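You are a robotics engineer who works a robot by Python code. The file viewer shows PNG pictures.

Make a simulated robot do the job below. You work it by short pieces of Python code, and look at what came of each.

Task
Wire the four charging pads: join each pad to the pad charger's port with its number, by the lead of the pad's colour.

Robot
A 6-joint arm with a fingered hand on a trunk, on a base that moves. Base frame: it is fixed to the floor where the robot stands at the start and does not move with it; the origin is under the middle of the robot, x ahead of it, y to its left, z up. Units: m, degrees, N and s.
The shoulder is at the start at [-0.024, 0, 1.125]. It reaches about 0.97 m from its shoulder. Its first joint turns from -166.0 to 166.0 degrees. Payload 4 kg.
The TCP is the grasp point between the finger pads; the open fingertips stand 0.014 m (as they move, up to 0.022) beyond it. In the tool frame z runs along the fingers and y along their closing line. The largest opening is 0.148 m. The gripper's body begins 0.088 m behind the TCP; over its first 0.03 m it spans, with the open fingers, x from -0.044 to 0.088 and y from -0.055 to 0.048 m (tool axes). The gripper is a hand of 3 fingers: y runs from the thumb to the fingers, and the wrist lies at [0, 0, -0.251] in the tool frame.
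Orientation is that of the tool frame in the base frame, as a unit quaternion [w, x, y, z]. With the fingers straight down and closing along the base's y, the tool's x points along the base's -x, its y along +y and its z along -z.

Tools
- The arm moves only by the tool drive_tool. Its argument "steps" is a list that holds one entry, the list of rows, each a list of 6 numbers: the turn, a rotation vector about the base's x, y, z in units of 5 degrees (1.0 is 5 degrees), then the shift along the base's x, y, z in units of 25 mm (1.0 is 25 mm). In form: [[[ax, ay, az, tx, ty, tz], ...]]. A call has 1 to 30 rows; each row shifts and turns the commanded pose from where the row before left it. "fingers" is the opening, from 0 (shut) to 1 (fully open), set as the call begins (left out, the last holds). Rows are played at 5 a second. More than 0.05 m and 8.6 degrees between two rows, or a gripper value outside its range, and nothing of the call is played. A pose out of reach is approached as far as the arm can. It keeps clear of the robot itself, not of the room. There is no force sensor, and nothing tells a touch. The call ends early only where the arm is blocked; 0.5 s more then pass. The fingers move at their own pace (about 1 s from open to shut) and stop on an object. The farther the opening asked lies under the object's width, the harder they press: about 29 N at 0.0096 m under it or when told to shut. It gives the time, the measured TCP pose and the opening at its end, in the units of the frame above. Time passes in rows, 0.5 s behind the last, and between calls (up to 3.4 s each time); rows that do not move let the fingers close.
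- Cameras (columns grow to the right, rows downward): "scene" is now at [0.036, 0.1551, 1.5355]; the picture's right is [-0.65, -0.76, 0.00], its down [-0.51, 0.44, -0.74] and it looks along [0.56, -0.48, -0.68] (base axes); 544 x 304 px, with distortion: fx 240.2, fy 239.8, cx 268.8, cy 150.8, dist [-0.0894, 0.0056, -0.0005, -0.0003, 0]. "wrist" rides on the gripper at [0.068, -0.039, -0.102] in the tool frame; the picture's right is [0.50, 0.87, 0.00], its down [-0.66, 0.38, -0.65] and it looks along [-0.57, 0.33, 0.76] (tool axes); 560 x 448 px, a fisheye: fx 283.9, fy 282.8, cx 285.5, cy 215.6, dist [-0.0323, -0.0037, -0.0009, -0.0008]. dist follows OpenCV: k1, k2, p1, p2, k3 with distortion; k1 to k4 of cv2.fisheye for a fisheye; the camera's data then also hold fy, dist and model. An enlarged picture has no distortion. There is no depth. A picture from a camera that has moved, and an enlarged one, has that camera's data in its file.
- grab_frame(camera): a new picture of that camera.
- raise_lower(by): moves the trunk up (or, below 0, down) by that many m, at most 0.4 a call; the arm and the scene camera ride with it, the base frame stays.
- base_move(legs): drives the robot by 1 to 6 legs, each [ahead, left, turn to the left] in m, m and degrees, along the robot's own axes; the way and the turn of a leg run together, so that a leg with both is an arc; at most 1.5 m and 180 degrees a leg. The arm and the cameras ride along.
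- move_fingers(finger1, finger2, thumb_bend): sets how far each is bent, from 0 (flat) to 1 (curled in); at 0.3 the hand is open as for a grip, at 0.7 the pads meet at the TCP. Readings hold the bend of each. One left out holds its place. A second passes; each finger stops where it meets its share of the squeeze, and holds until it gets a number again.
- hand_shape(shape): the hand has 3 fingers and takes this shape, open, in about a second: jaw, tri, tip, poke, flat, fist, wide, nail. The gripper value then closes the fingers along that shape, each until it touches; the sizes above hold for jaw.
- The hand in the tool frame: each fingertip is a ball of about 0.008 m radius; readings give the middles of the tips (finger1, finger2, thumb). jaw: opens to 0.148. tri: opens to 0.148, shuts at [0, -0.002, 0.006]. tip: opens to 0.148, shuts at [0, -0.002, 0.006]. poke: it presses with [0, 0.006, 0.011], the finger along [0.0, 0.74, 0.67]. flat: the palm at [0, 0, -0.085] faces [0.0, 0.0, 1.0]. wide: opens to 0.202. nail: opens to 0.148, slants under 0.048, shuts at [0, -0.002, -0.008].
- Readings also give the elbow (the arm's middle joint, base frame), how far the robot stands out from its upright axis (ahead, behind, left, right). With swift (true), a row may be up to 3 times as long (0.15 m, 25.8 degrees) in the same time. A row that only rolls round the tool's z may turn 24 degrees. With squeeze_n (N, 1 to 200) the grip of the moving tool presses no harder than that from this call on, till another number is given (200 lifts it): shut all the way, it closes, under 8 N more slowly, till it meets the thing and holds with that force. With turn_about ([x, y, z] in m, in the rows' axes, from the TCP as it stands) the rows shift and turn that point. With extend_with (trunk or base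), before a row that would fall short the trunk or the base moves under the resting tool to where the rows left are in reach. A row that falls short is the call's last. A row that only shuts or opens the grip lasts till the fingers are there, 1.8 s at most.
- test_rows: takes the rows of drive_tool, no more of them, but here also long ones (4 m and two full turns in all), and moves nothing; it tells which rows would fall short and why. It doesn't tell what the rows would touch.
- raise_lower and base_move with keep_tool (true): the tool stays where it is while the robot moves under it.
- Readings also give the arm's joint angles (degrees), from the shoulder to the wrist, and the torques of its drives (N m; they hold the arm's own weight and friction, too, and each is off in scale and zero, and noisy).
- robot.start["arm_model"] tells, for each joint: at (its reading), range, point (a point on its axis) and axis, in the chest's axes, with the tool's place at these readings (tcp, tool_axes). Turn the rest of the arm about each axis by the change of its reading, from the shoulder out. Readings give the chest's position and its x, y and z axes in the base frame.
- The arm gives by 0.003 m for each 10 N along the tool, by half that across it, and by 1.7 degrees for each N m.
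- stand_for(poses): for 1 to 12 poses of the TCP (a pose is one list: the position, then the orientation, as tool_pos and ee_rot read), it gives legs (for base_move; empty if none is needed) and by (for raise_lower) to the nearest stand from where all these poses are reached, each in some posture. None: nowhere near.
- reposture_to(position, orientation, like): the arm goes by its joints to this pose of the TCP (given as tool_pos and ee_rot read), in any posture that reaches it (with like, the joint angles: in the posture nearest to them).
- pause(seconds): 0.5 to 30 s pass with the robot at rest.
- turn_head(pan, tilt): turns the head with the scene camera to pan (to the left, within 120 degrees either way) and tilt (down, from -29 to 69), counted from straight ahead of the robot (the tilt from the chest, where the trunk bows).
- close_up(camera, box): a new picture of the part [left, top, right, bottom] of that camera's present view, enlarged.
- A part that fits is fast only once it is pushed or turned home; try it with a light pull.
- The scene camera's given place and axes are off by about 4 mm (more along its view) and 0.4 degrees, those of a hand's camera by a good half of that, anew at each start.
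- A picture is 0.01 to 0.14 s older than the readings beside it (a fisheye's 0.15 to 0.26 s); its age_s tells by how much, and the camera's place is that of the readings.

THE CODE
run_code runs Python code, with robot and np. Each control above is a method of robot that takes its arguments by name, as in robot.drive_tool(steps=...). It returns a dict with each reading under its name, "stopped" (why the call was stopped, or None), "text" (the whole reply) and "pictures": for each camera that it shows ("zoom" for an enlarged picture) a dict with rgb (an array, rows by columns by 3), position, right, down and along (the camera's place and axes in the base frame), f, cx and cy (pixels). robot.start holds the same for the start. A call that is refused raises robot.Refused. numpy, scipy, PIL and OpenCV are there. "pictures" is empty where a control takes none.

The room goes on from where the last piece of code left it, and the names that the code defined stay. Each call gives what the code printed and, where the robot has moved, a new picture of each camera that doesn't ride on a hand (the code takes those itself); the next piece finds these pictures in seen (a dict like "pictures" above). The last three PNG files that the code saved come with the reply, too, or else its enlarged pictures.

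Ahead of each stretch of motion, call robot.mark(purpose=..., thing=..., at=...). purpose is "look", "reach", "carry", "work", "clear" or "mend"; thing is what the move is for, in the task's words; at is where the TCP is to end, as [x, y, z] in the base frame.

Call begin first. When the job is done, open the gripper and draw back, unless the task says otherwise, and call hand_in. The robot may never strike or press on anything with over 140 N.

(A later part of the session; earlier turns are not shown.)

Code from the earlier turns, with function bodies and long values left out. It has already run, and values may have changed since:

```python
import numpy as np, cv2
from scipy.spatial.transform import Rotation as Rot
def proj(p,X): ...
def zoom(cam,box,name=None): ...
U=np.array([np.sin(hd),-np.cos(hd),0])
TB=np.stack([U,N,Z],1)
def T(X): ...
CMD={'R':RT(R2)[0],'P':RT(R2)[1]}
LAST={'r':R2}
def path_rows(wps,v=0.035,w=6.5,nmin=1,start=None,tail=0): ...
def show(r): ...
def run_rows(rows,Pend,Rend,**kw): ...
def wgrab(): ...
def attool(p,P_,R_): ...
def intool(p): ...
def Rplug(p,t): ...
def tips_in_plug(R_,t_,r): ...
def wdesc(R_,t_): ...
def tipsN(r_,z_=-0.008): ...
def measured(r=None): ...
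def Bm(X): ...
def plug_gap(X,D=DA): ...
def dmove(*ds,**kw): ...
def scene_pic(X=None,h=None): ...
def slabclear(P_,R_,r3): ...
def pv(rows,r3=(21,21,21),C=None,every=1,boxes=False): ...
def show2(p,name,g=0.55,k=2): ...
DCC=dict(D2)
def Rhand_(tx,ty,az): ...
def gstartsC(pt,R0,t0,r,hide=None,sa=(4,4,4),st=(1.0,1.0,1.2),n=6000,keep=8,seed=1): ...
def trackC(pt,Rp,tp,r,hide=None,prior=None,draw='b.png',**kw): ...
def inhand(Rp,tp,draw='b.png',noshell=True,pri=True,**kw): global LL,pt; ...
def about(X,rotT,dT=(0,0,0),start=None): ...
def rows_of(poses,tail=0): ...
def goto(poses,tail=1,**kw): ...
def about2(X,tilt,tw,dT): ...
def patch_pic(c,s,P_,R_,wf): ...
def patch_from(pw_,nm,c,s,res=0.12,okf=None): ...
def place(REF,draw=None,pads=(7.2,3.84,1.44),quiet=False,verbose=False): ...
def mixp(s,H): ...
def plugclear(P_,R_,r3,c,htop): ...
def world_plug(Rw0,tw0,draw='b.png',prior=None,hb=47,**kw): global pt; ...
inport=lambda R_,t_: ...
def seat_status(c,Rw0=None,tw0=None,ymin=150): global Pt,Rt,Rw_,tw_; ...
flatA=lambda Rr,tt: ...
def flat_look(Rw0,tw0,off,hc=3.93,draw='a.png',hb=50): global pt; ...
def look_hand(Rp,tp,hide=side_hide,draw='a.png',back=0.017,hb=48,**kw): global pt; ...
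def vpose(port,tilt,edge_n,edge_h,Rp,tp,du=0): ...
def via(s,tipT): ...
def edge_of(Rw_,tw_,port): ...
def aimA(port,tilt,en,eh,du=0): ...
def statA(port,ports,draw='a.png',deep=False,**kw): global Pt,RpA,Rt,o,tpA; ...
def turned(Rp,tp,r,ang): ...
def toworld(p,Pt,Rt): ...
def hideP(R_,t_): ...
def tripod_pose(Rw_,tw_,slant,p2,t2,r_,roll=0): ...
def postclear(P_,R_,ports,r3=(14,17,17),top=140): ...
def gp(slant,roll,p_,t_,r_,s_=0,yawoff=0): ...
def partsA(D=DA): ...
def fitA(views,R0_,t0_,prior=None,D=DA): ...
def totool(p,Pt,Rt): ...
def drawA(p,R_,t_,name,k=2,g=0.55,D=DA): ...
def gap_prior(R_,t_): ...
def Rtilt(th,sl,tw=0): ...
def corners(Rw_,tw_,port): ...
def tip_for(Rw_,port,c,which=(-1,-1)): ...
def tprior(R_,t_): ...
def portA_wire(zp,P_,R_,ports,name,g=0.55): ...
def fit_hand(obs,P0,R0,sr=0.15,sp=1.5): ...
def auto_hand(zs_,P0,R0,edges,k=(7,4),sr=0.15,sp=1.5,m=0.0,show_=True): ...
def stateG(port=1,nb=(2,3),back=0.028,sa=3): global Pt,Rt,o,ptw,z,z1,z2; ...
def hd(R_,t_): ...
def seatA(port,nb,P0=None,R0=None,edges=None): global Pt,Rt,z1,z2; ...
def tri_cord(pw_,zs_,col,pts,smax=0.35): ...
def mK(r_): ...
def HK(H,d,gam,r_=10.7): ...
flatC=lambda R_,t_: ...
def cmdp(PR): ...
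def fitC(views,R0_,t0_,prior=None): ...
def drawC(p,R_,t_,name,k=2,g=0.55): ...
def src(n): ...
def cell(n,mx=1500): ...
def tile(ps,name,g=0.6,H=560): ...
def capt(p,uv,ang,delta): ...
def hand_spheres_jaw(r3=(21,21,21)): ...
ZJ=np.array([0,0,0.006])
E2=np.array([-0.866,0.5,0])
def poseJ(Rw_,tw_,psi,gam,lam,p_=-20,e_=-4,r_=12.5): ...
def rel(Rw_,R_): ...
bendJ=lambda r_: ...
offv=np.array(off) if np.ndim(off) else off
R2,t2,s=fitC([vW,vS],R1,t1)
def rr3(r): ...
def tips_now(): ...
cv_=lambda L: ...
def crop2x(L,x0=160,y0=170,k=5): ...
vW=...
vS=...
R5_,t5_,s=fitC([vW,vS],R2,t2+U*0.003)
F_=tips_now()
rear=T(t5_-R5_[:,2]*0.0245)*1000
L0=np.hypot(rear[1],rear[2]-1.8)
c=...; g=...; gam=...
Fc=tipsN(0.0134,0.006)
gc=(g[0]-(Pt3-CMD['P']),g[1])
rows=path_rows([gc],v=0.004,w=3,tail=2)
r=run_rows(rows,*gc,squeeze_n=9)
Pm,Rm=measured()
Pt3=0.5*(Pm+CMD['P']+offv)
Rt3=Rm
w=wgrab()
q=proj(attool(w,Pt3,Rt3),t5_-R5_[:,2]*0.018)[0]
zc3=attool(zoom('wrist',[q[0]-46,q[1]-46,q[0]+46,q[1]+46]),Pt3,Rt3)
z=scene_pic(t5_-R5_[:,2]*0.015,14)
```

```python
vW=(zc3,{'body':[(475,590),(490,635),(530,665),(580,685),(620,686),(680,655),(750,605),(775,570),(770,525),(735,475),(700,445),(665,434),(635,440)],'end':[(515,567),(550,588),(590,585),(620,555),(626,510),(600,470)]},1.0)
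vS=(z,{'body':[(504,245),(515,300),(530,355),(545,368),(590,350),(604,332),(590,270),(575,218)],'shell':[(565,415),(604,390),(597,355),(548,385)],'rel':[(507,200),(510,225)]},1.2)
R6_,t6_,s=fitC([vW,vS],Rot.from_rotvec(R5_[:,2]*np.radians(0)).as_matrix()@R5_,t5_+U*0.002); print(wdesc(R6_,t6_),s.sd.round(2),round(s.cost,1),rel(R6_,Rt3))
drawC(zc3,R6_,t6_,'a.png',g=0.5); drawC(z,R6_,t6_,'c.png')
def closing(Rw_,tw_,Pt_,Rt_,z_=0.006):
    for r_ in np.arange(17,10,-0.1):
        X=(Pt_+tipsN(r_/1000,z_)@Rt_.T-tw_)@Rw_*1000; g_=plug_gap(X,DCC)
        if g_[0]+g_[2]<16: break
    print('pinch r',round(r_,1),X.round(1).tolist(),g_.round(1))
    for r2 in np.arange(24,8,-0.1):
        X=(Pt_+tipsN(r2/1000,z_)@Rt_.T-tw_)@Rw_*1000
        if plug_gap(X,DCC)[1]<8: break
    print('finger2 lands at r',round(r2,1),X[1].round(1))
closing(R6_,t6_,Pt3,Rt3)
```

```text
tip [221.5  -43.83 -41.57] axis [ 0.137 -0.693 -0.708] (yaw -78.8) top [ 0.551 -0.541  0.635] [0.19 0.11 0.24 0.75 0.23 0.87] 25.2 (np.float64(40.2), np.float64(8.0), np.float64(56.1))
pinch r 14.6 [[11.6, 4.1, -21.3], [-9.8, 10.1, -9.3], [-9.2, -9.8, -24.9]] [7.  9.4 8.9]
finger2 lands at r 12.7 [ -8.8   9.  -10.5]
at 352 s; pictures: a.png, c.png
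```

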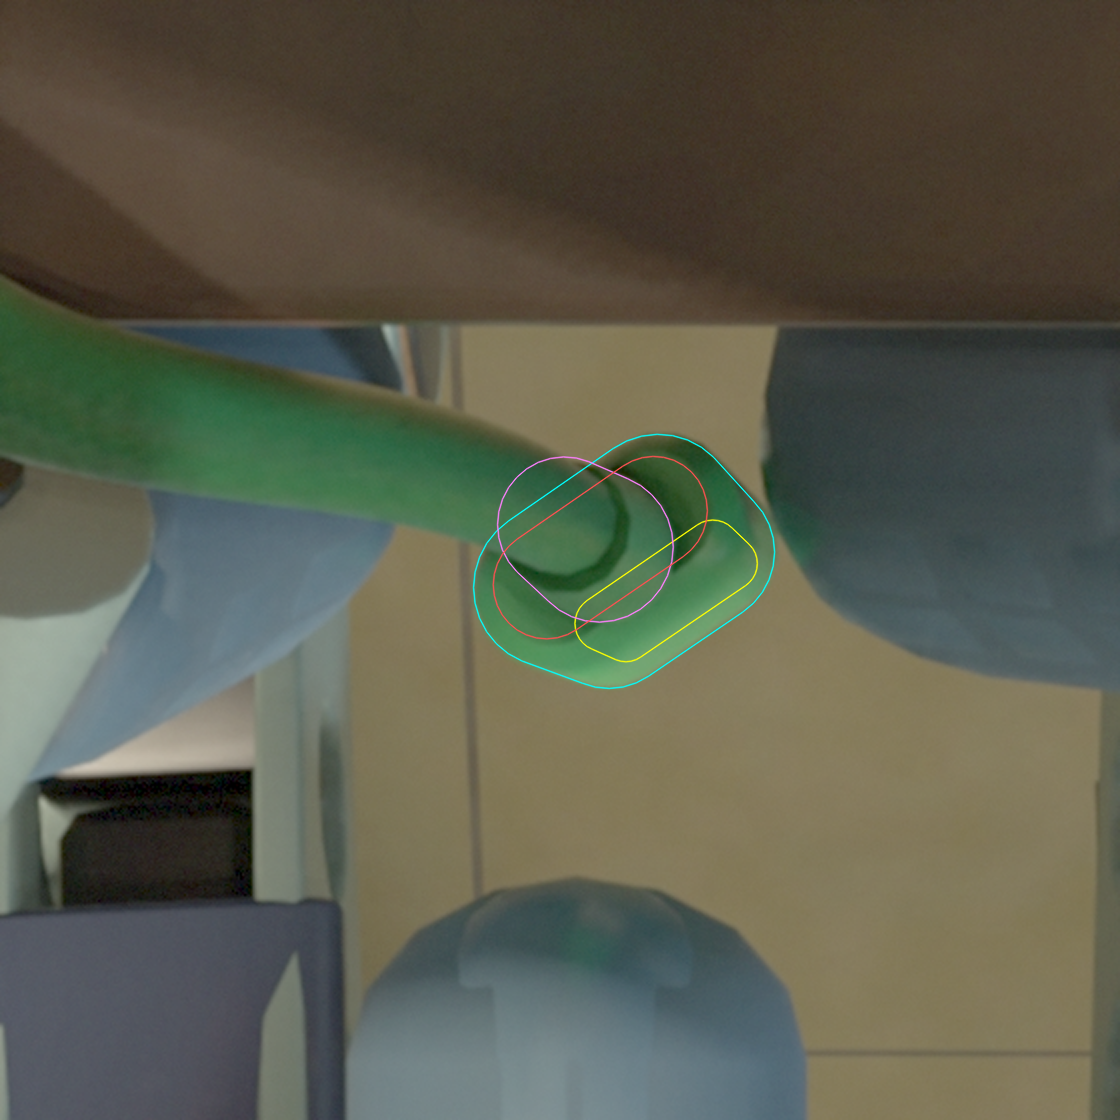

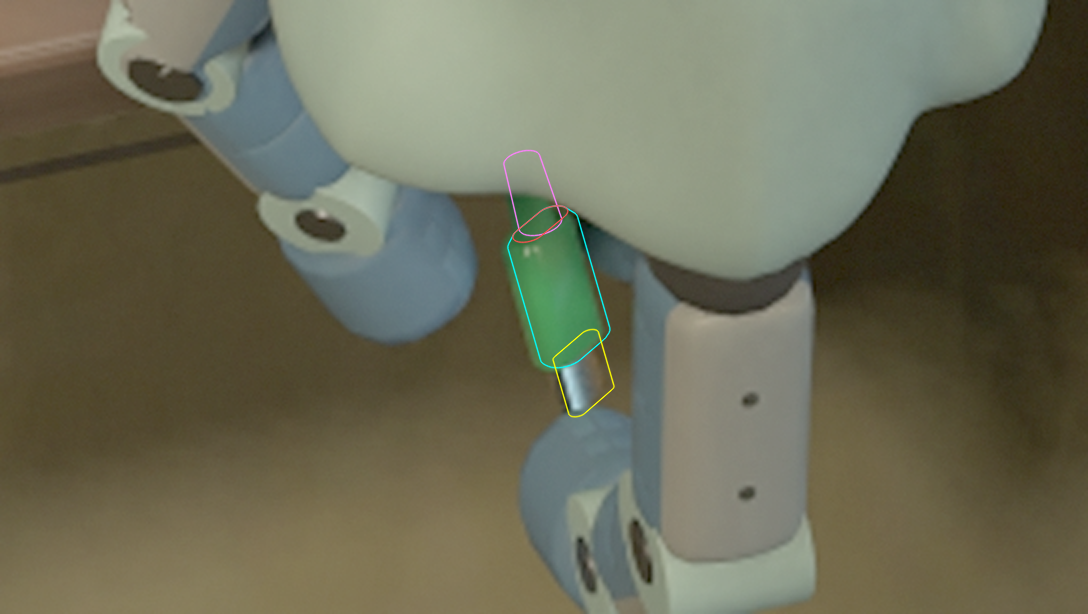

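```python
r=dmove([0.1,-1.4,-1.4],tail=0)
r=robot.move_fingers(finger1=bendJ(9.8),finger2=bendJ(9.8),thumb_bend=bendJ(9.8)); LAST['r']=r; show(r); print(rr3(r))
Pm,Rm=measured(); Pt3=0.5*(Pm+CMD['P']+offv); Rt3=Rm
w=wgrab(); q=proj(intool(w),ZJ)[0]
pt=intool(zoom('wrist',[q[0]-46,q[1]-50,q[0]+46,q[1]+42])); show2(pt,'b.png',0.5)
z=scene_pic(t6_-R6_[:,2]*0.015,14); show2(z,'c.png')
```

```text
t 352.2 tcp(T) [217.1317 -33.5095 -22.5   ] err mm(T) [0.6718 1.7256 0.0733] rot err [ 0.1668  0.0814 -0.1835] stopped None
 bend [0.65, 0.62, 0.65] tips [[0.0142, 0.0091, 0.0058], [-0.0196, 0.0117, 0.0062], [0.0005, -0.0172, 0.0051]] 
 q [-2.9, 36.5, 0.0, 130.9, -0.4, 9.8, 123.4] tau [1.14, -16.72, 0.31, -1.28, -0.04, -0.24, -0.11]
t 353.6 tcp(T) [217.1025 -33.4139 -22.5   ] err mm(T) [0.6425 1.8212 0.0733] rot err [ 0.1668  0.0814 -0.1835] stopped None
 bend [0.7, 0.65, 0.7] tips [[0.0069, 0.0044, 0.0061], [-0.0137, 0.0092, 0.0068], [0.0008, -0.009, 0.006]] 
 q [-2.9, 36.5, 0.0, 130.9, -0.4, 9.8, 123.4] tau [1.21, -17.32, 0.17, -1.45, 0.04, -0.17, -0.1]
[ 8.2 16.5  9. ]
at 355 s; pictures: scene, b.png, c.png
```

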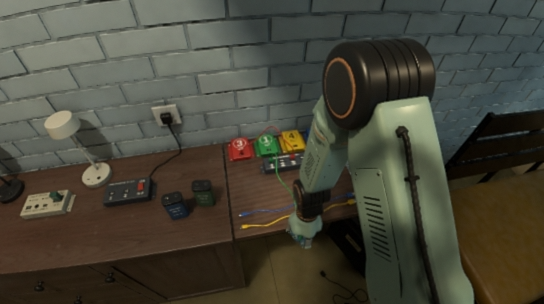

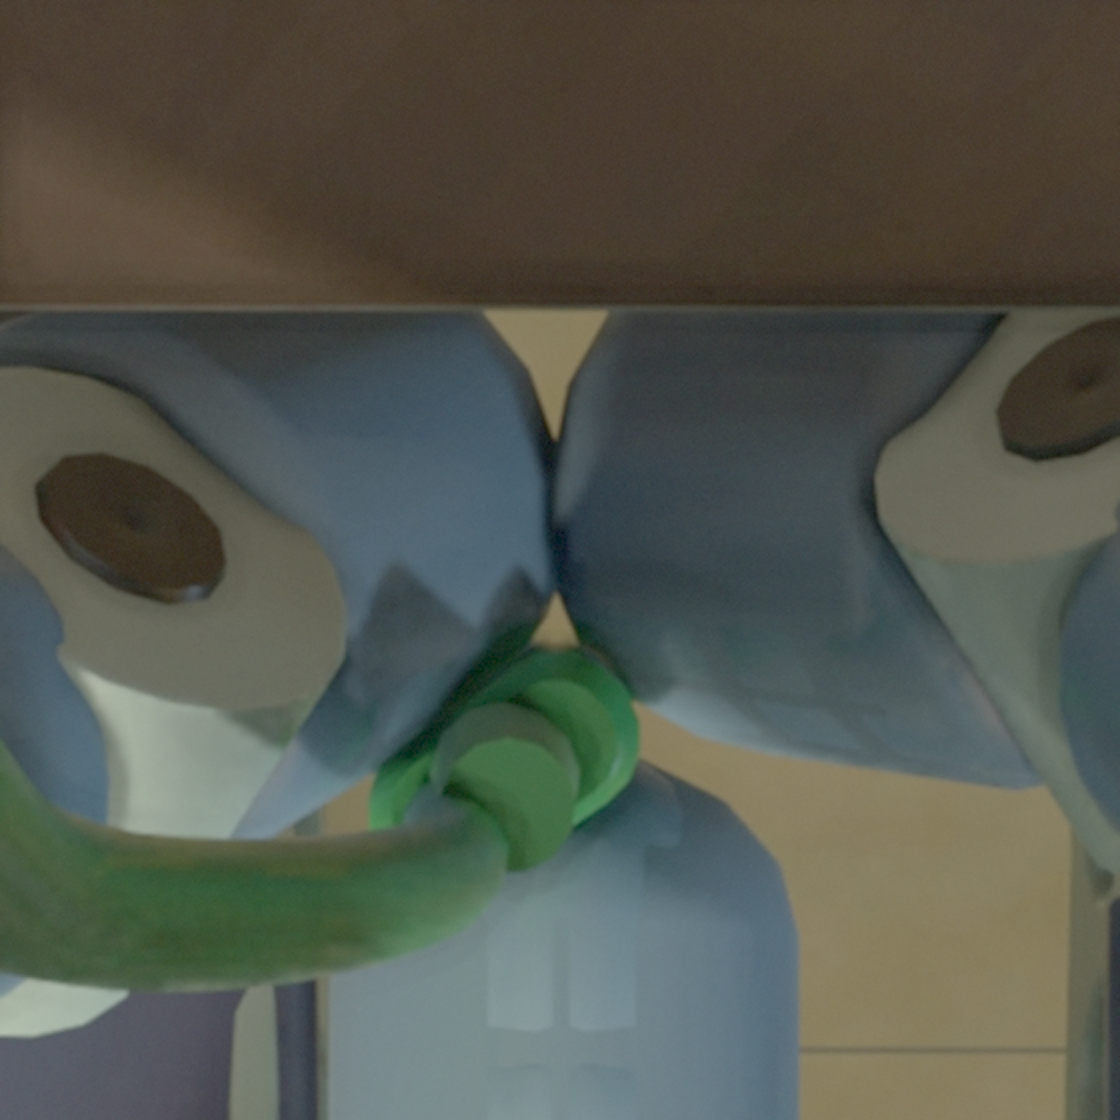

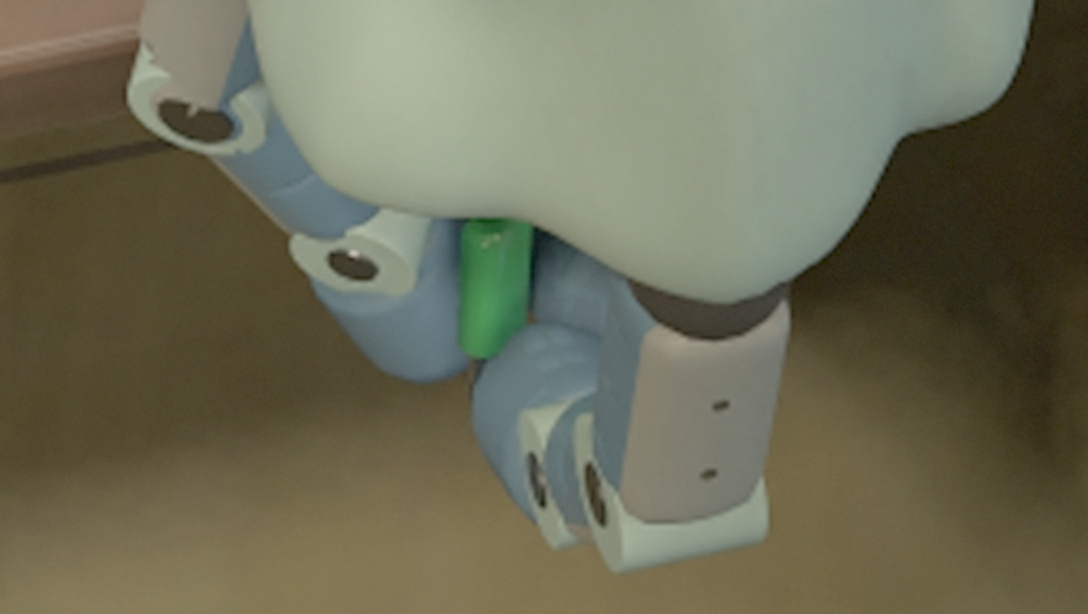

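```python
w=wgrab(); q=proj(intool(w),ZJ+E2*0.004)[0]
pt=intool(zoom('wrist',[q[0]-46,q[1]-46,q[0]+46,q[1]+46])); show2(pt,'b.png',0.5); show2(w,'a.png',0.6)
z=scene_pic(t6_-R6_[:,2]*0.015,14); show2(z,'c.png')
F_=tips_now(); print((F_*1000).round(1),np.hypot(*F_[:,:2].T)*1000)
```

```text
[[  9.1   5.2   6.1]
 [ -5.9   4.2   5.1]
 [  1.2 -10.8   6.1]] [10.4819  7.1936 10.8423]
at 355 s; pictures: scene, b.png, a.png, c.png
```

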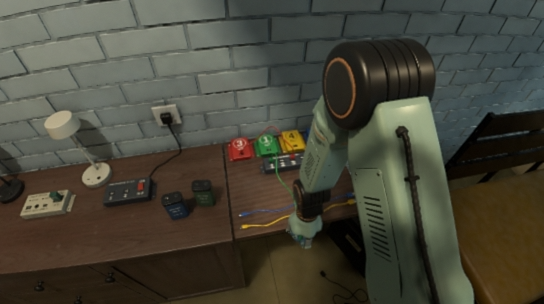

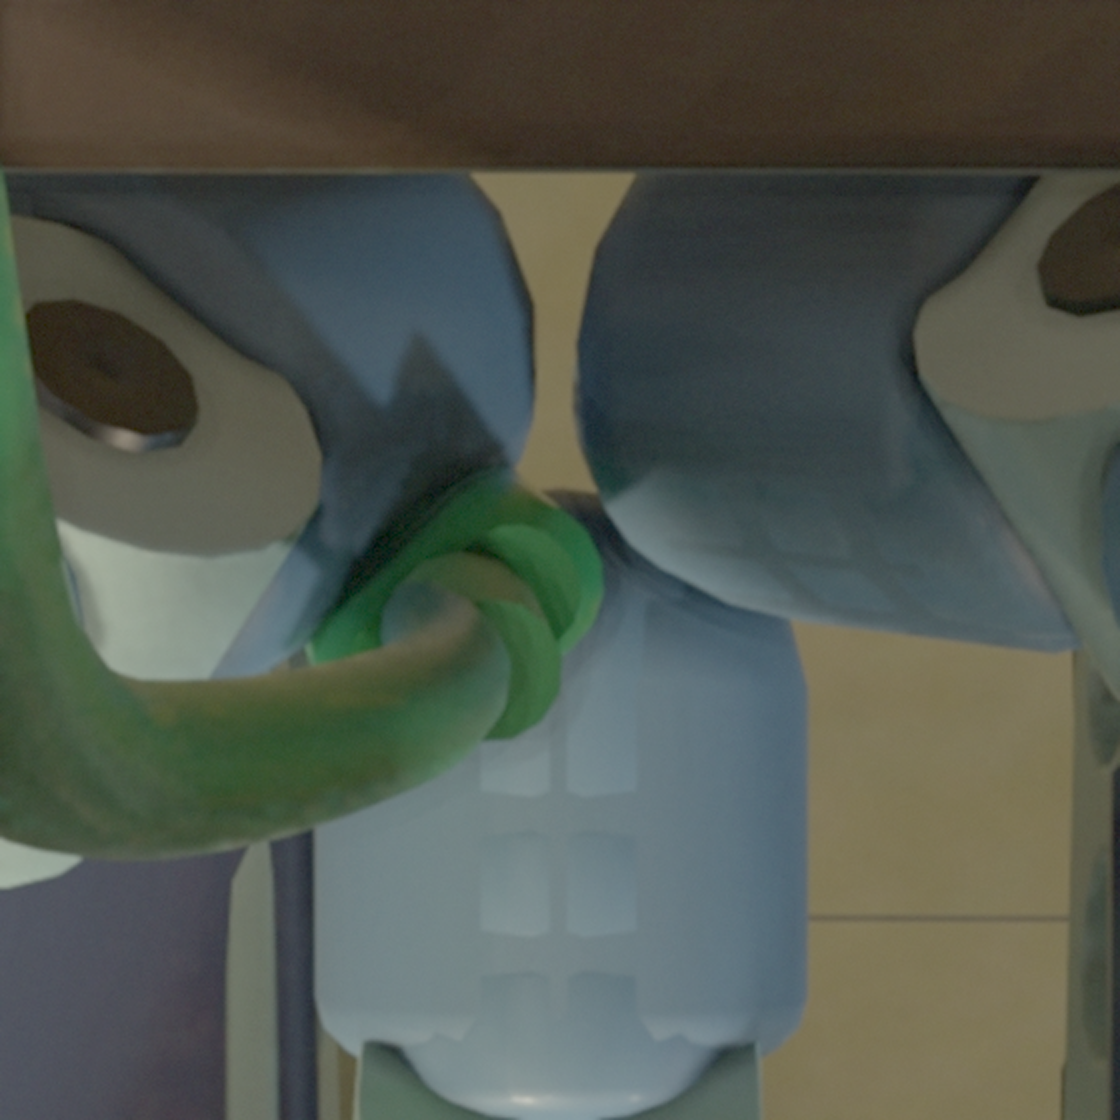

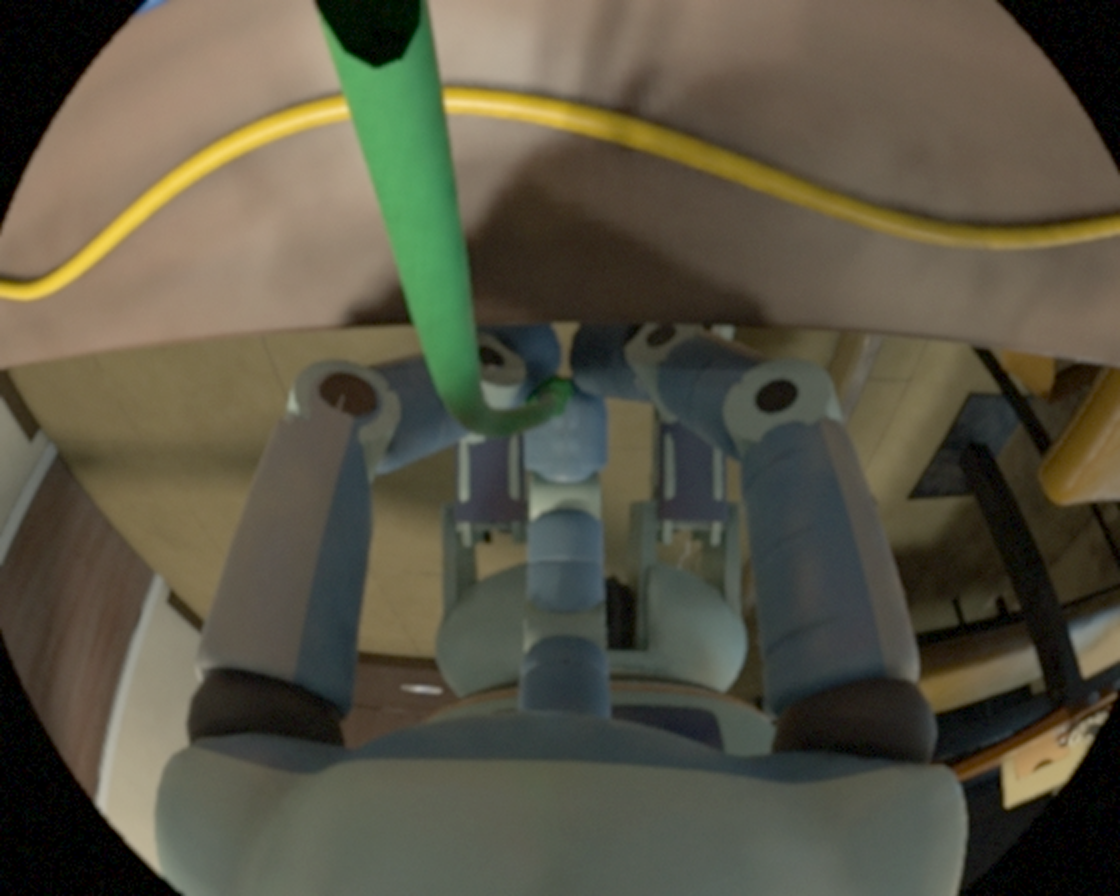

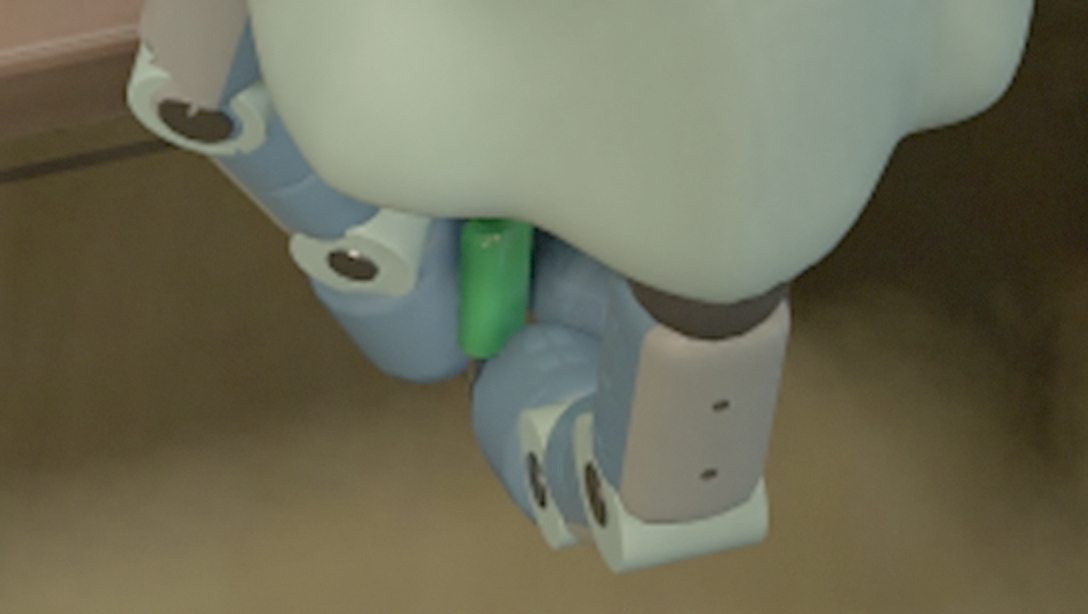

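```python
r=robot.move_fingers(finger1=bendJ(17.5),finger2=bendJ(16),thumb_bend=bendJ(17.5)); LAST['r']=r; show(r); print(rr3(r))
```

```text
t 356.1 tcp(T) [217.1317 -33.5095 -22.5   ] err mm(T) [0.6718 1.7256 0.0733] rot err [ 0.1668  0.0814 -0.1835] stopped None
 bend [0.65, 0.65, 0.65] tips [[0.0155, 0.0073, 0.0059], [-0.0157, 0.0088, 0.0054], [-0.0001, -0.0178, 0.0061]] 
 q [-2.9, 36.5, 0.0, 130.9, -0.4, 9.8, 123.4] tau [1.62, -16.69, 0.68, -1.58, -0.09, -0.16, -0.07]
[17.1 18.  17.8]
at 356 s; pictures: scene
```

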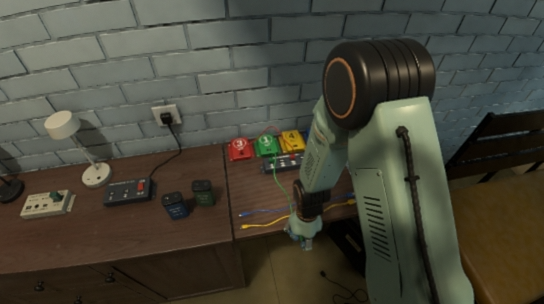

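```python
w=wgrab(); q=proj(attool(w,Pt3,Rt3),t6_-R6_[:,2]*0.018)[0]
zc3=attool(zoom('wrist',[q[0]-46,q[1]-46,q[0]+46,q[1]+46]),Pt3,Rt3); drawC(zc3,R6_,t6_,'b.png',g=0.5)
z=scene_pic(t6_-R6_[:,2]*0.015,14); drawC(z,R6_,t6_,'c.png')
F_=tips_now(); print((F_*1000).round(1),np.hypot(*F_[:,:2].T)*1000)
```

```text
[[ 16.1   8.2   6.1]
 [-14.    9.3   6. ]
 [  1.2 -17.8   6.1]] [18.116  16.7705 17.8257]
at 356 s; pictures: scene, b.png, c.png
```

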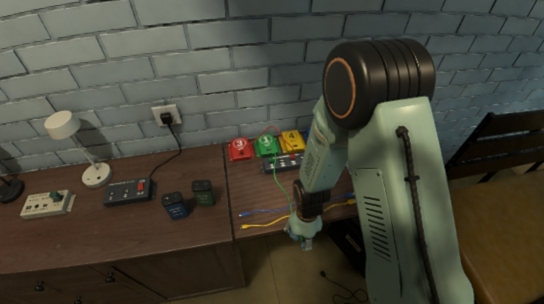

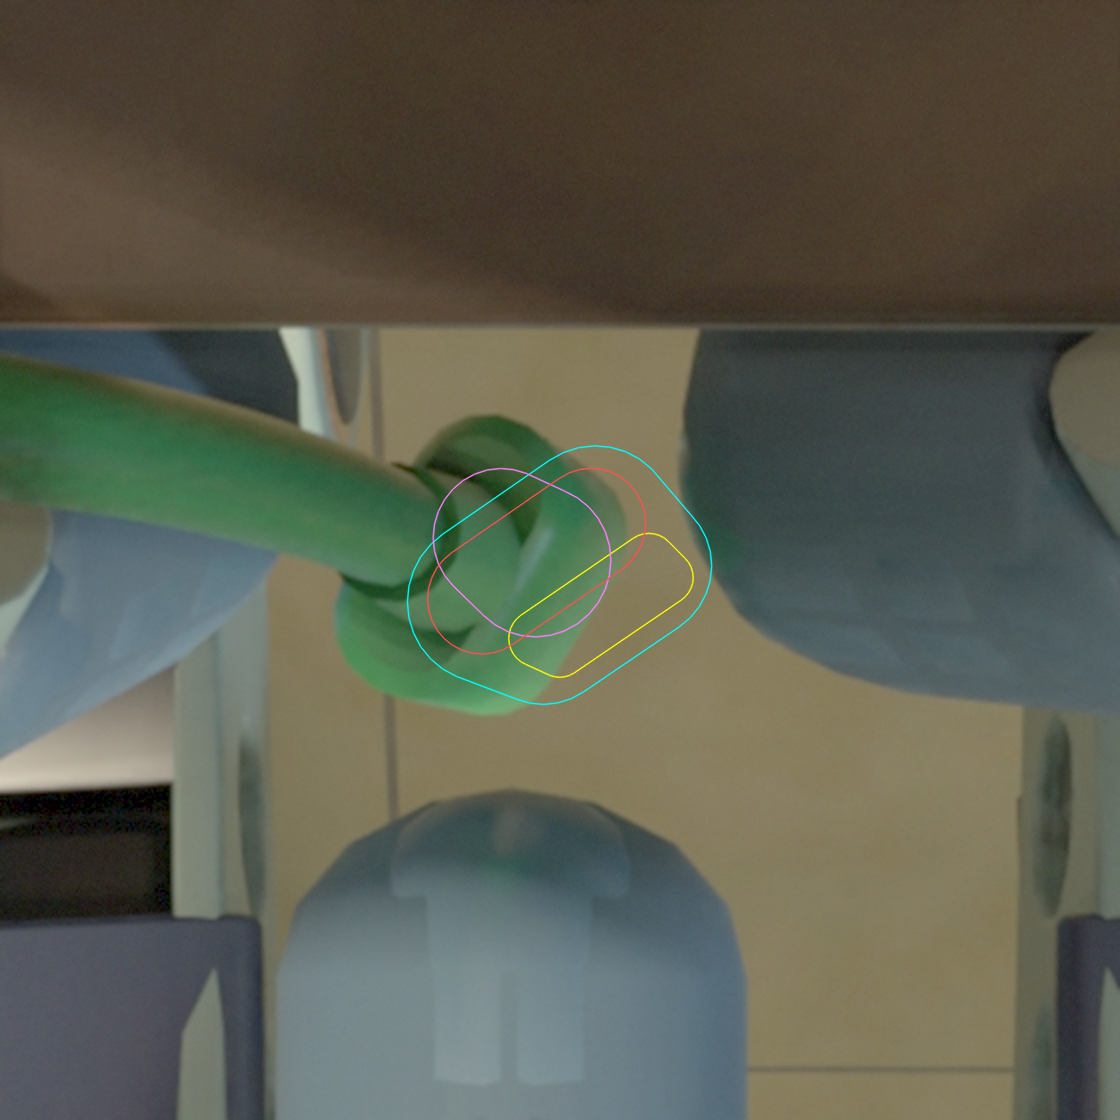

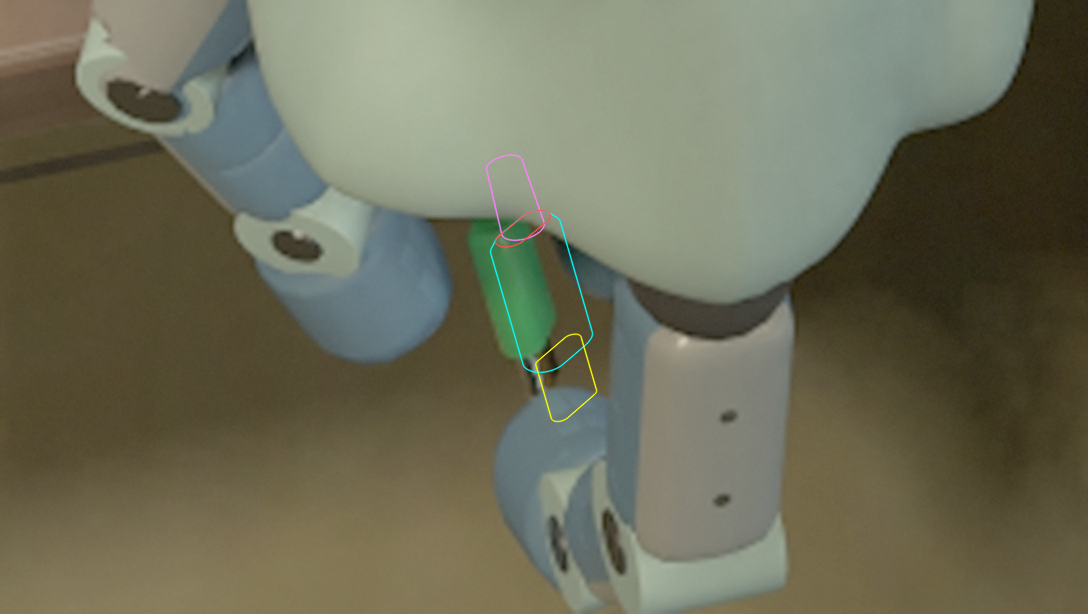

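```python
vW=(zc3,{'body':[(335,625),(342,662),(385,695),(440,710),(495,715),(530,700),(575,630),(622,540),(622,505),(580,465),(525,425),(490,415),(455,425),(425,458)],'end':[(345,575),(385,597),(420,590),(450,560),(457,515),(430,472)]},1.0)
vS=(z,{'body':[(470,235),(483,290),(502,350),(520,360),(542,348),(555,320),(545,270),(533,228)],'shell':[(535,398),(558,372),(552,345),(523,378)]},1.2)
R7_,t7_,s=fitC([vW,vS],R2,t6_-U*0.004); print(wdesc(R7_,t7_),s.sd.round(2),round(s.cost,1),rel(R7_,Rt3))
drawC(zc3,R7_,t7_,'a.png',g=0.5); drawC(z,R7_,t7_,'c.png')
closing(R7_,t7_,Pt3,Rt3)
```

```text
tip [218.61 -41.86 -39.7 ] axis [ 0.159 -0.688 -0.708] (yaw -77.0) top [ 0.831 -0.294  0.472] [0.19 0.11 0.24 0.85 0.24 0.97] 22.0 (np.float64(40.2), np.float64(9.3), np.float64(32.6))
pinch r 13.7 [[9.4, 9.5, -15.7], [-11.4, 6.4, -4.8], [-3.2, -10.3, -19.6]] [8.7 8.4 7.2]
finger2 lands at r 13.2 [-11.1   6.2  -5.1]
at 356 s; pictures: a.png, c.png
```

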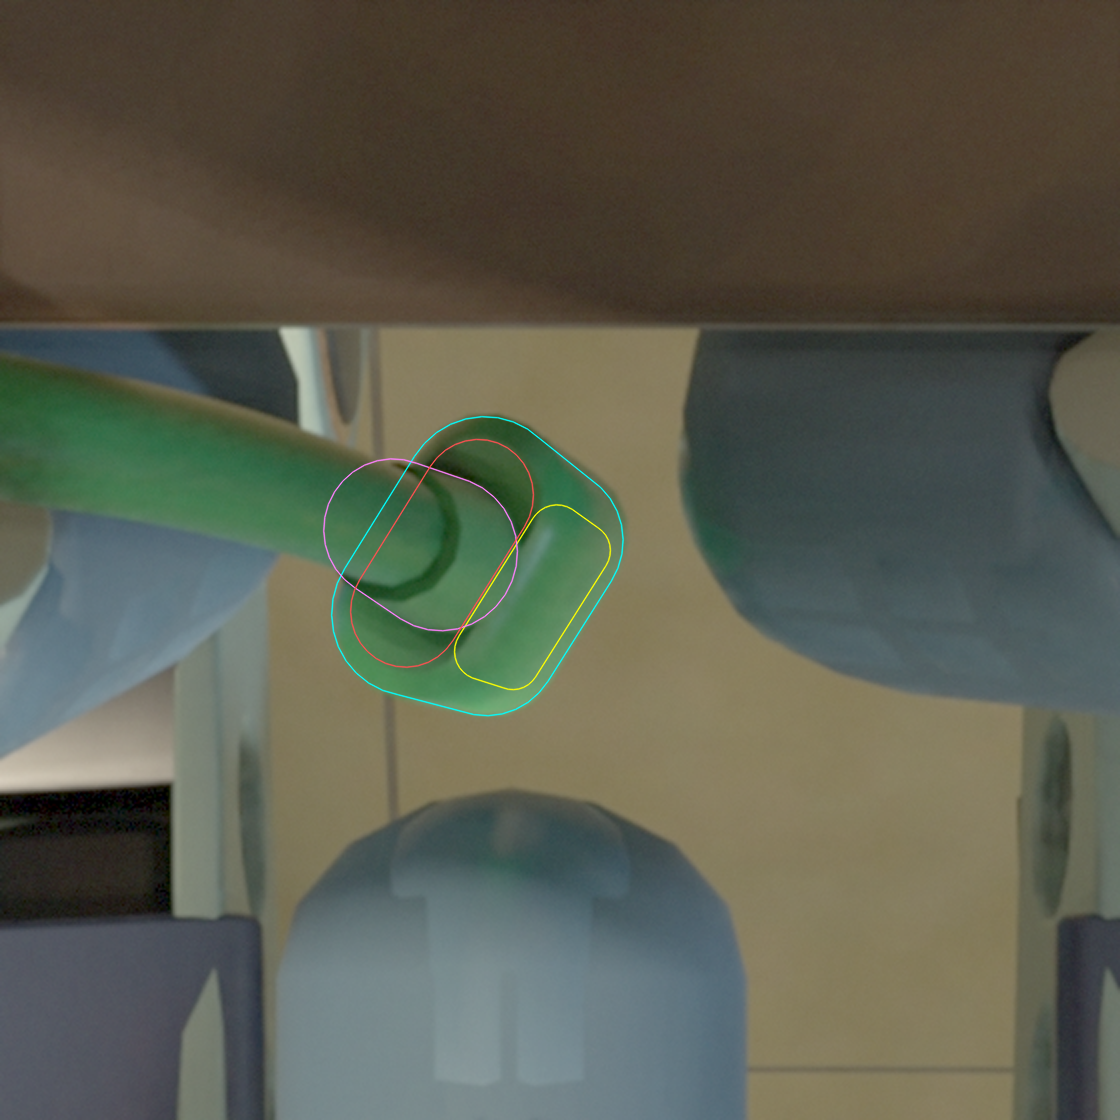

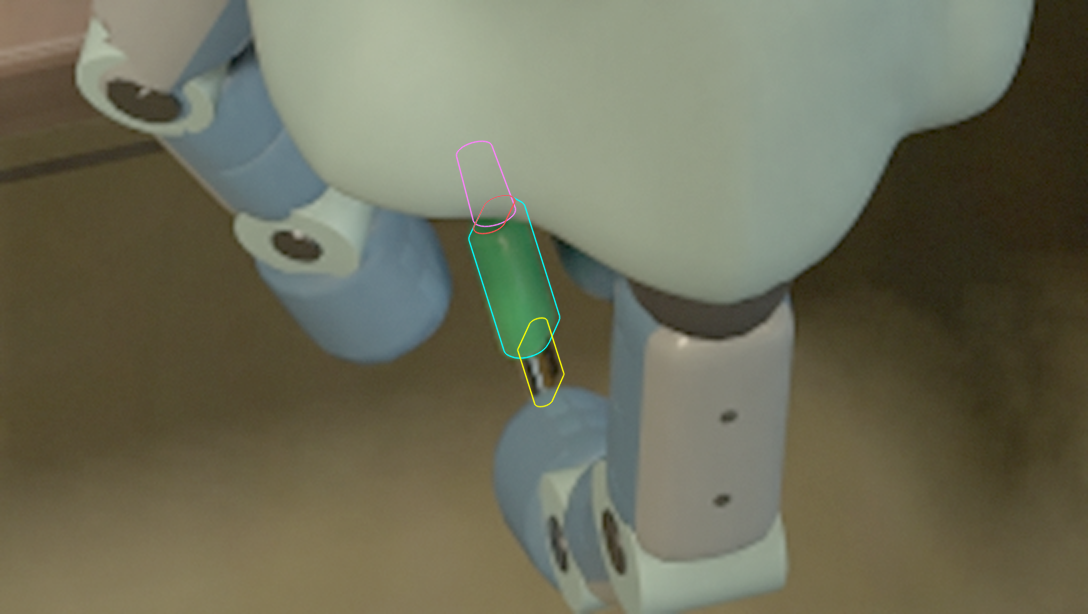

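```python
for gam in np.arange(9,0,-0.5):
    g=poseJ(R7_,t7_,30.5,gam,90,-21.7,-3.2,13.7); c=slabclear(*g,(17.3,17,17.8))
    if c[0]>=1.5: break
print(gam,c,rel(R7_,g[1]),(T(g[0]+g[1]@ZJ)*1000).round(1)); closing(R7_,t7_,*g)
gc=(g[0]-(Pt3-CMD['P']),g[1]); rows=path_rows([gc],v=0.003,w=3,tail=2)
r=run_rows(rows,*gc); print(rr3(r))
Pm,Rm=measured(); Pt3=0.5*(Pm+CMD['P']+offv); Rt3=Rm
w=wgrab(); q=proj(attool(w,Pt3,Rt3),t7_-R7_[:,2]*0.018)[0]
zc3=attool(zoom('wrist',[q[0]-46,q[1]-46,q[0]+46,q[1]+46]),Pt3,Rt3); drawC(zc3,R7_,t7_,'b.png',g=0.5)
z=scene_pic(t7_-R7_[:,2]*0.015,14); drawC(z,R7_,t7_,'c.png')
closing(R7_,t7_,Pt3,Rt3)
```

```text
3.0 (1.5, 8) (np.float64(42.0), np.float64(8.8), np.float64(33.1)) [215.6 -31.5 -26.1]
pinch r 13.6 [[9.2, 8.4, -19.9], [-11.1, 5.3, -8.4], [-3.5, -11.1, -23.5]] [7.7 7.1 8.1]
finger2 lands at r 14.7 [-11.9   5.7  -7.7]
t 357.3 tcp(T) [216.3051 -31.148  -19.8   ] err mm(T) [1.335  1.3422 0.4622] rot err [ 0.0258  0.206  -0.1735] stopped None
 bend [0.65, 0.65, 0.65] tips [[0.0152, 0.0084, 0.0059], [-0.015, 0.0092, 0.0062], [-0.0001, -0.0178, 0.0061]] 
 q [-3.1, 35.7, 0.0, 132.0, -0.9, 7.6, 123.6] tau [1.47, -16.27, 0.35, -1.28, -0.05, -0.28, -0.19]
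[17.4 17.6 17.8]
pinch r 13.7 [[9.2, 8.9, -19.7], [-11.3, 5.7, -8.2], [-3.6, -10.7, -23.5]] [8.1 7.5 7.7]
finger2 lands at r 14.3 [-11.7   5.9  -7.9]
at 357 s; pictures: scene, b.png, c.png
```

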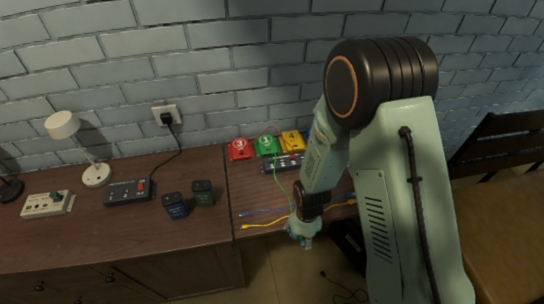

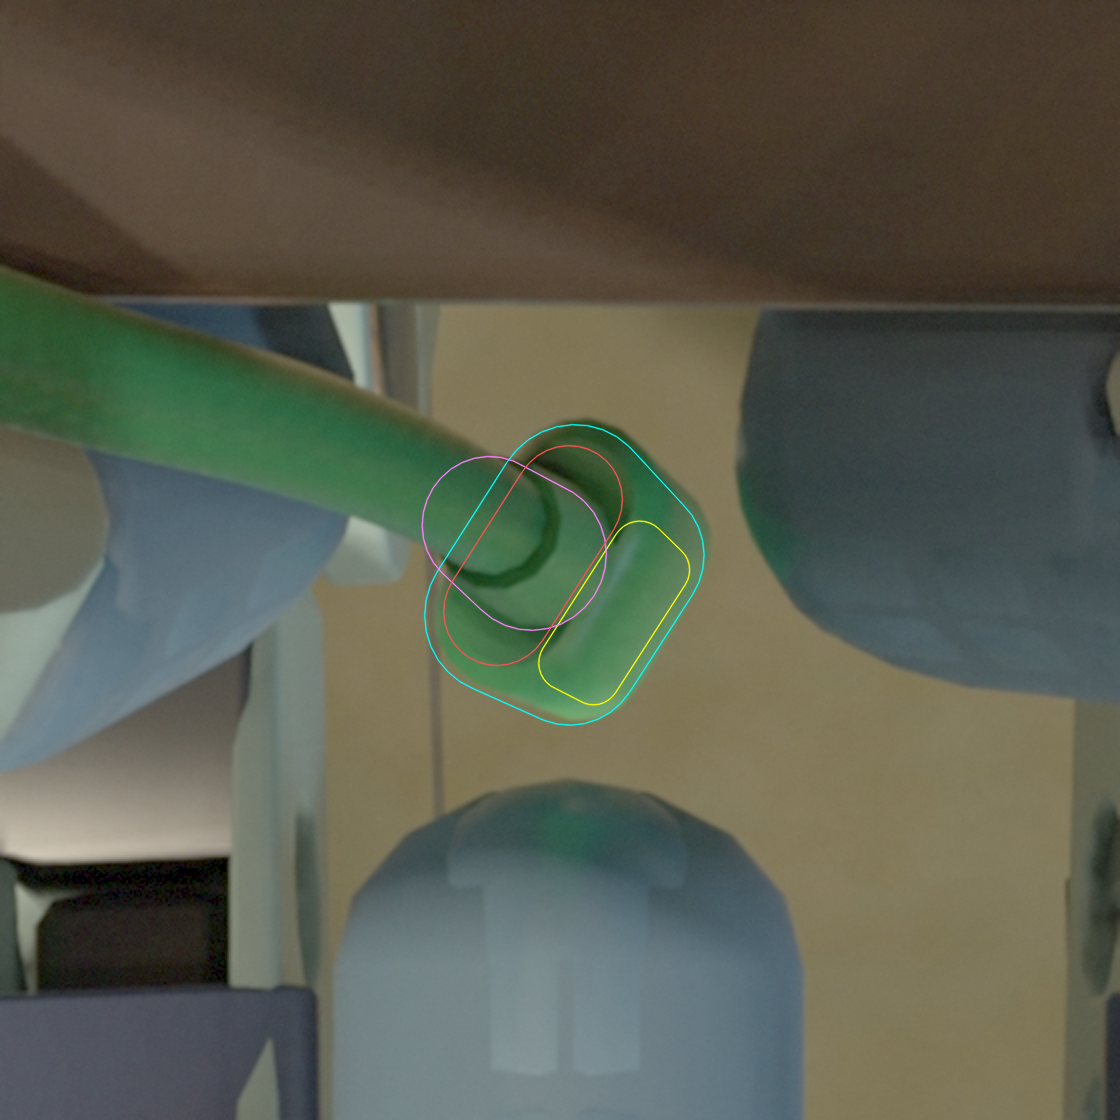

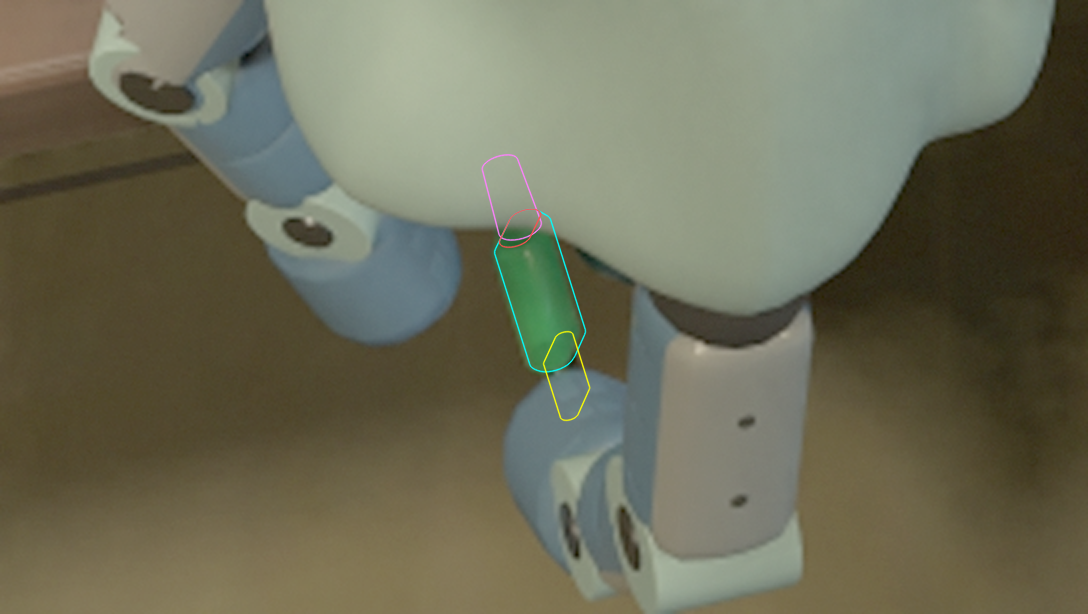

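```python
r=robot.move_fingers(finger2=bendJ(13.6)); LAST['r']=r; show(r); print(rr3(r))
```

```text
t 358.2 tcp(T) [216.5549 -31.2808 -20.    ] err mm(T) [1.5848 1.2094 0.2622] rot err [ 0.0258  0.206  -0.1735] stopped None
 bend [0.65, 0.67, 0.65] tips [[0.0152, 0.0084, 0.0059], [-0.0122, 0.0076, 0.0056], [-0.0001, -0.0178, 0.0061]] 
 q [-3.1, 35.7, 0.0, 132.0, -0.9, 7.6, 123.5] tau [1.44, -16.78, 0.43, -1.46, 0.01, -0.22, -0.08]
[17.4 14.4 17.8]
at 358 s; pictures: scene
```

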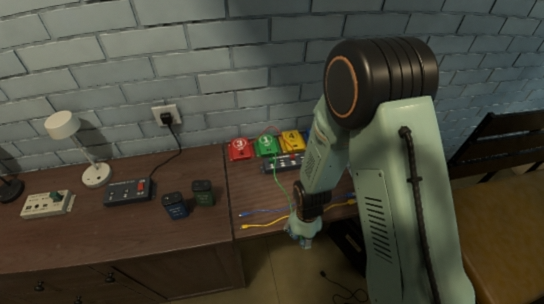

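```python
w=wgrab(); q=proj(attool(w,Pt3,Rt3),t7_-R7_[:,2]*0.018)[0]
zc3=attool(zoom('wrist',[q[0]-46,q[1]-46,q[0]+46,q[1]+46]),Pt3,Rt3); drawC(zc3,R7_,t7_,'b.png',g=0.5)
z=scene_pic(t7_-R7_[:,2]*0.015,14); drawC(z,R7_,t7_,'c.png')
F_=tips_now(); print((F_*1000).round(1),np.hypot(*F_[:,:2].T)*1000)
```

```text
[[ 16.1   9.3   6.1]
 [-10.9   7.2   6. ]
 [  1.1 -17.6   6. ]] [18.5722 13.0583 17.6336]
at 358 s; pictures: scene, b.png, c.png
```

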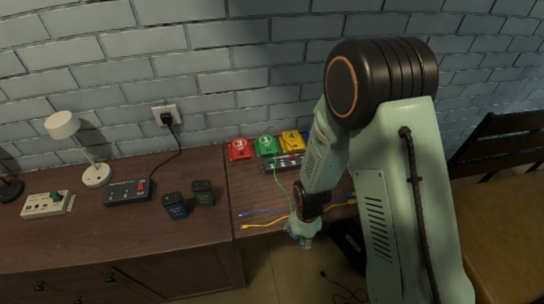

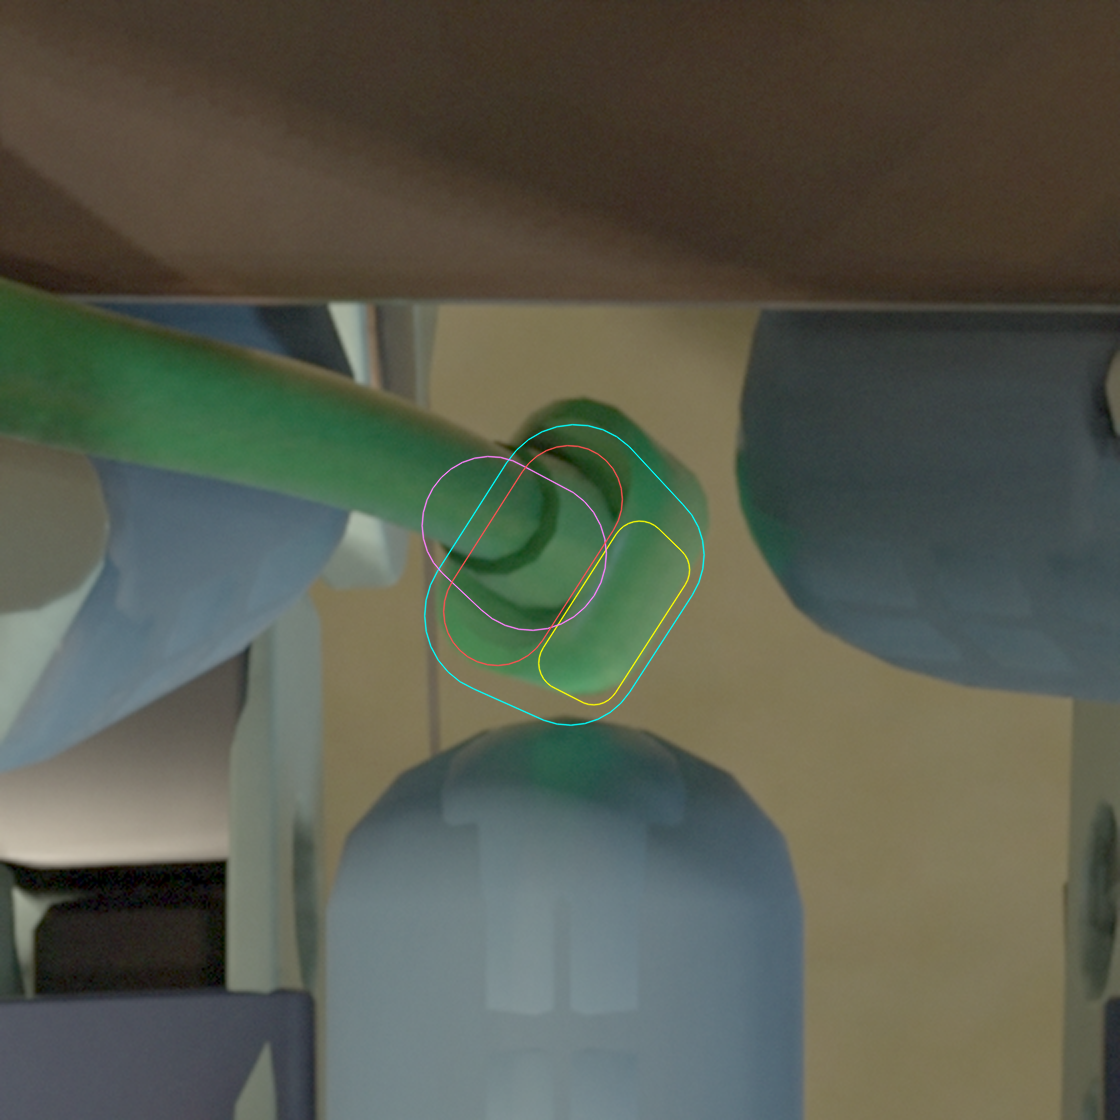

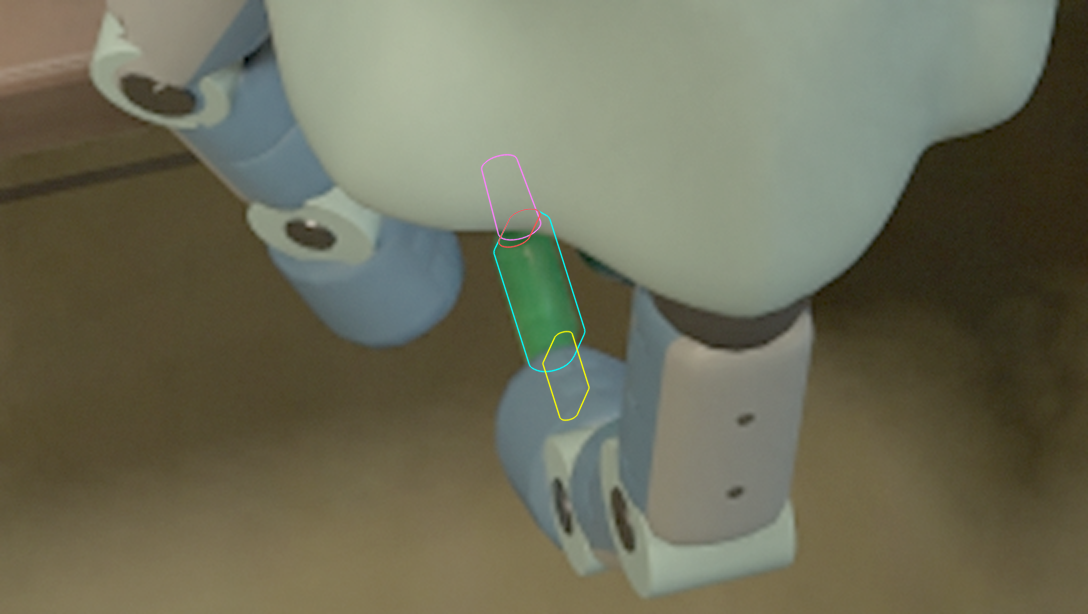

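```python
r=robot.move_fingers(finger1=bendJ(10.6),thumb_bend=bendJ(10.6)); LAST['r']=r; show(r); print(rr3(r))
w=wgrab(); q=proj(attool(w,Pt3,Rt3),t7_-R7_[:,2]*0.018)[0]
zc3=attool(zoom('wrist',[q[0]-46,q[1]-46,q[0]+46,q[1]+46]),Pt3,Rt3); drawC(zc3,R7_,t7_,'b.png',g=0.5)
z=scene_pic(t7_-R7_[:,2]*0.015,14); drawC(z,R7_,t7_,'c.png')
```

```text
t 359.2 tcp(T) [216.5549 -31.2808 -20.    ] err mm(T) [1.5848 1.2094 0.2622] rot err [ 0.0258  0.206  -0.1735] stopped None
 bend [0.68, 0.67, 0.68] tips [[0.011, 0.0063, 0.0058], [-0.0122, 0.0076, 0.0056], [0.0002, -0.0121, 0.0055]] 
 q [-3.1, 35.7, 0.0, 132.0, -0.9, 7.6, 123.5] tau [1.05, -16.46, 0.36, -1.48, -0.02, -0.26, -0.09]
[12.7 14.4 12.1]
at 359 s; pictures: scene, b.png, c.png
```

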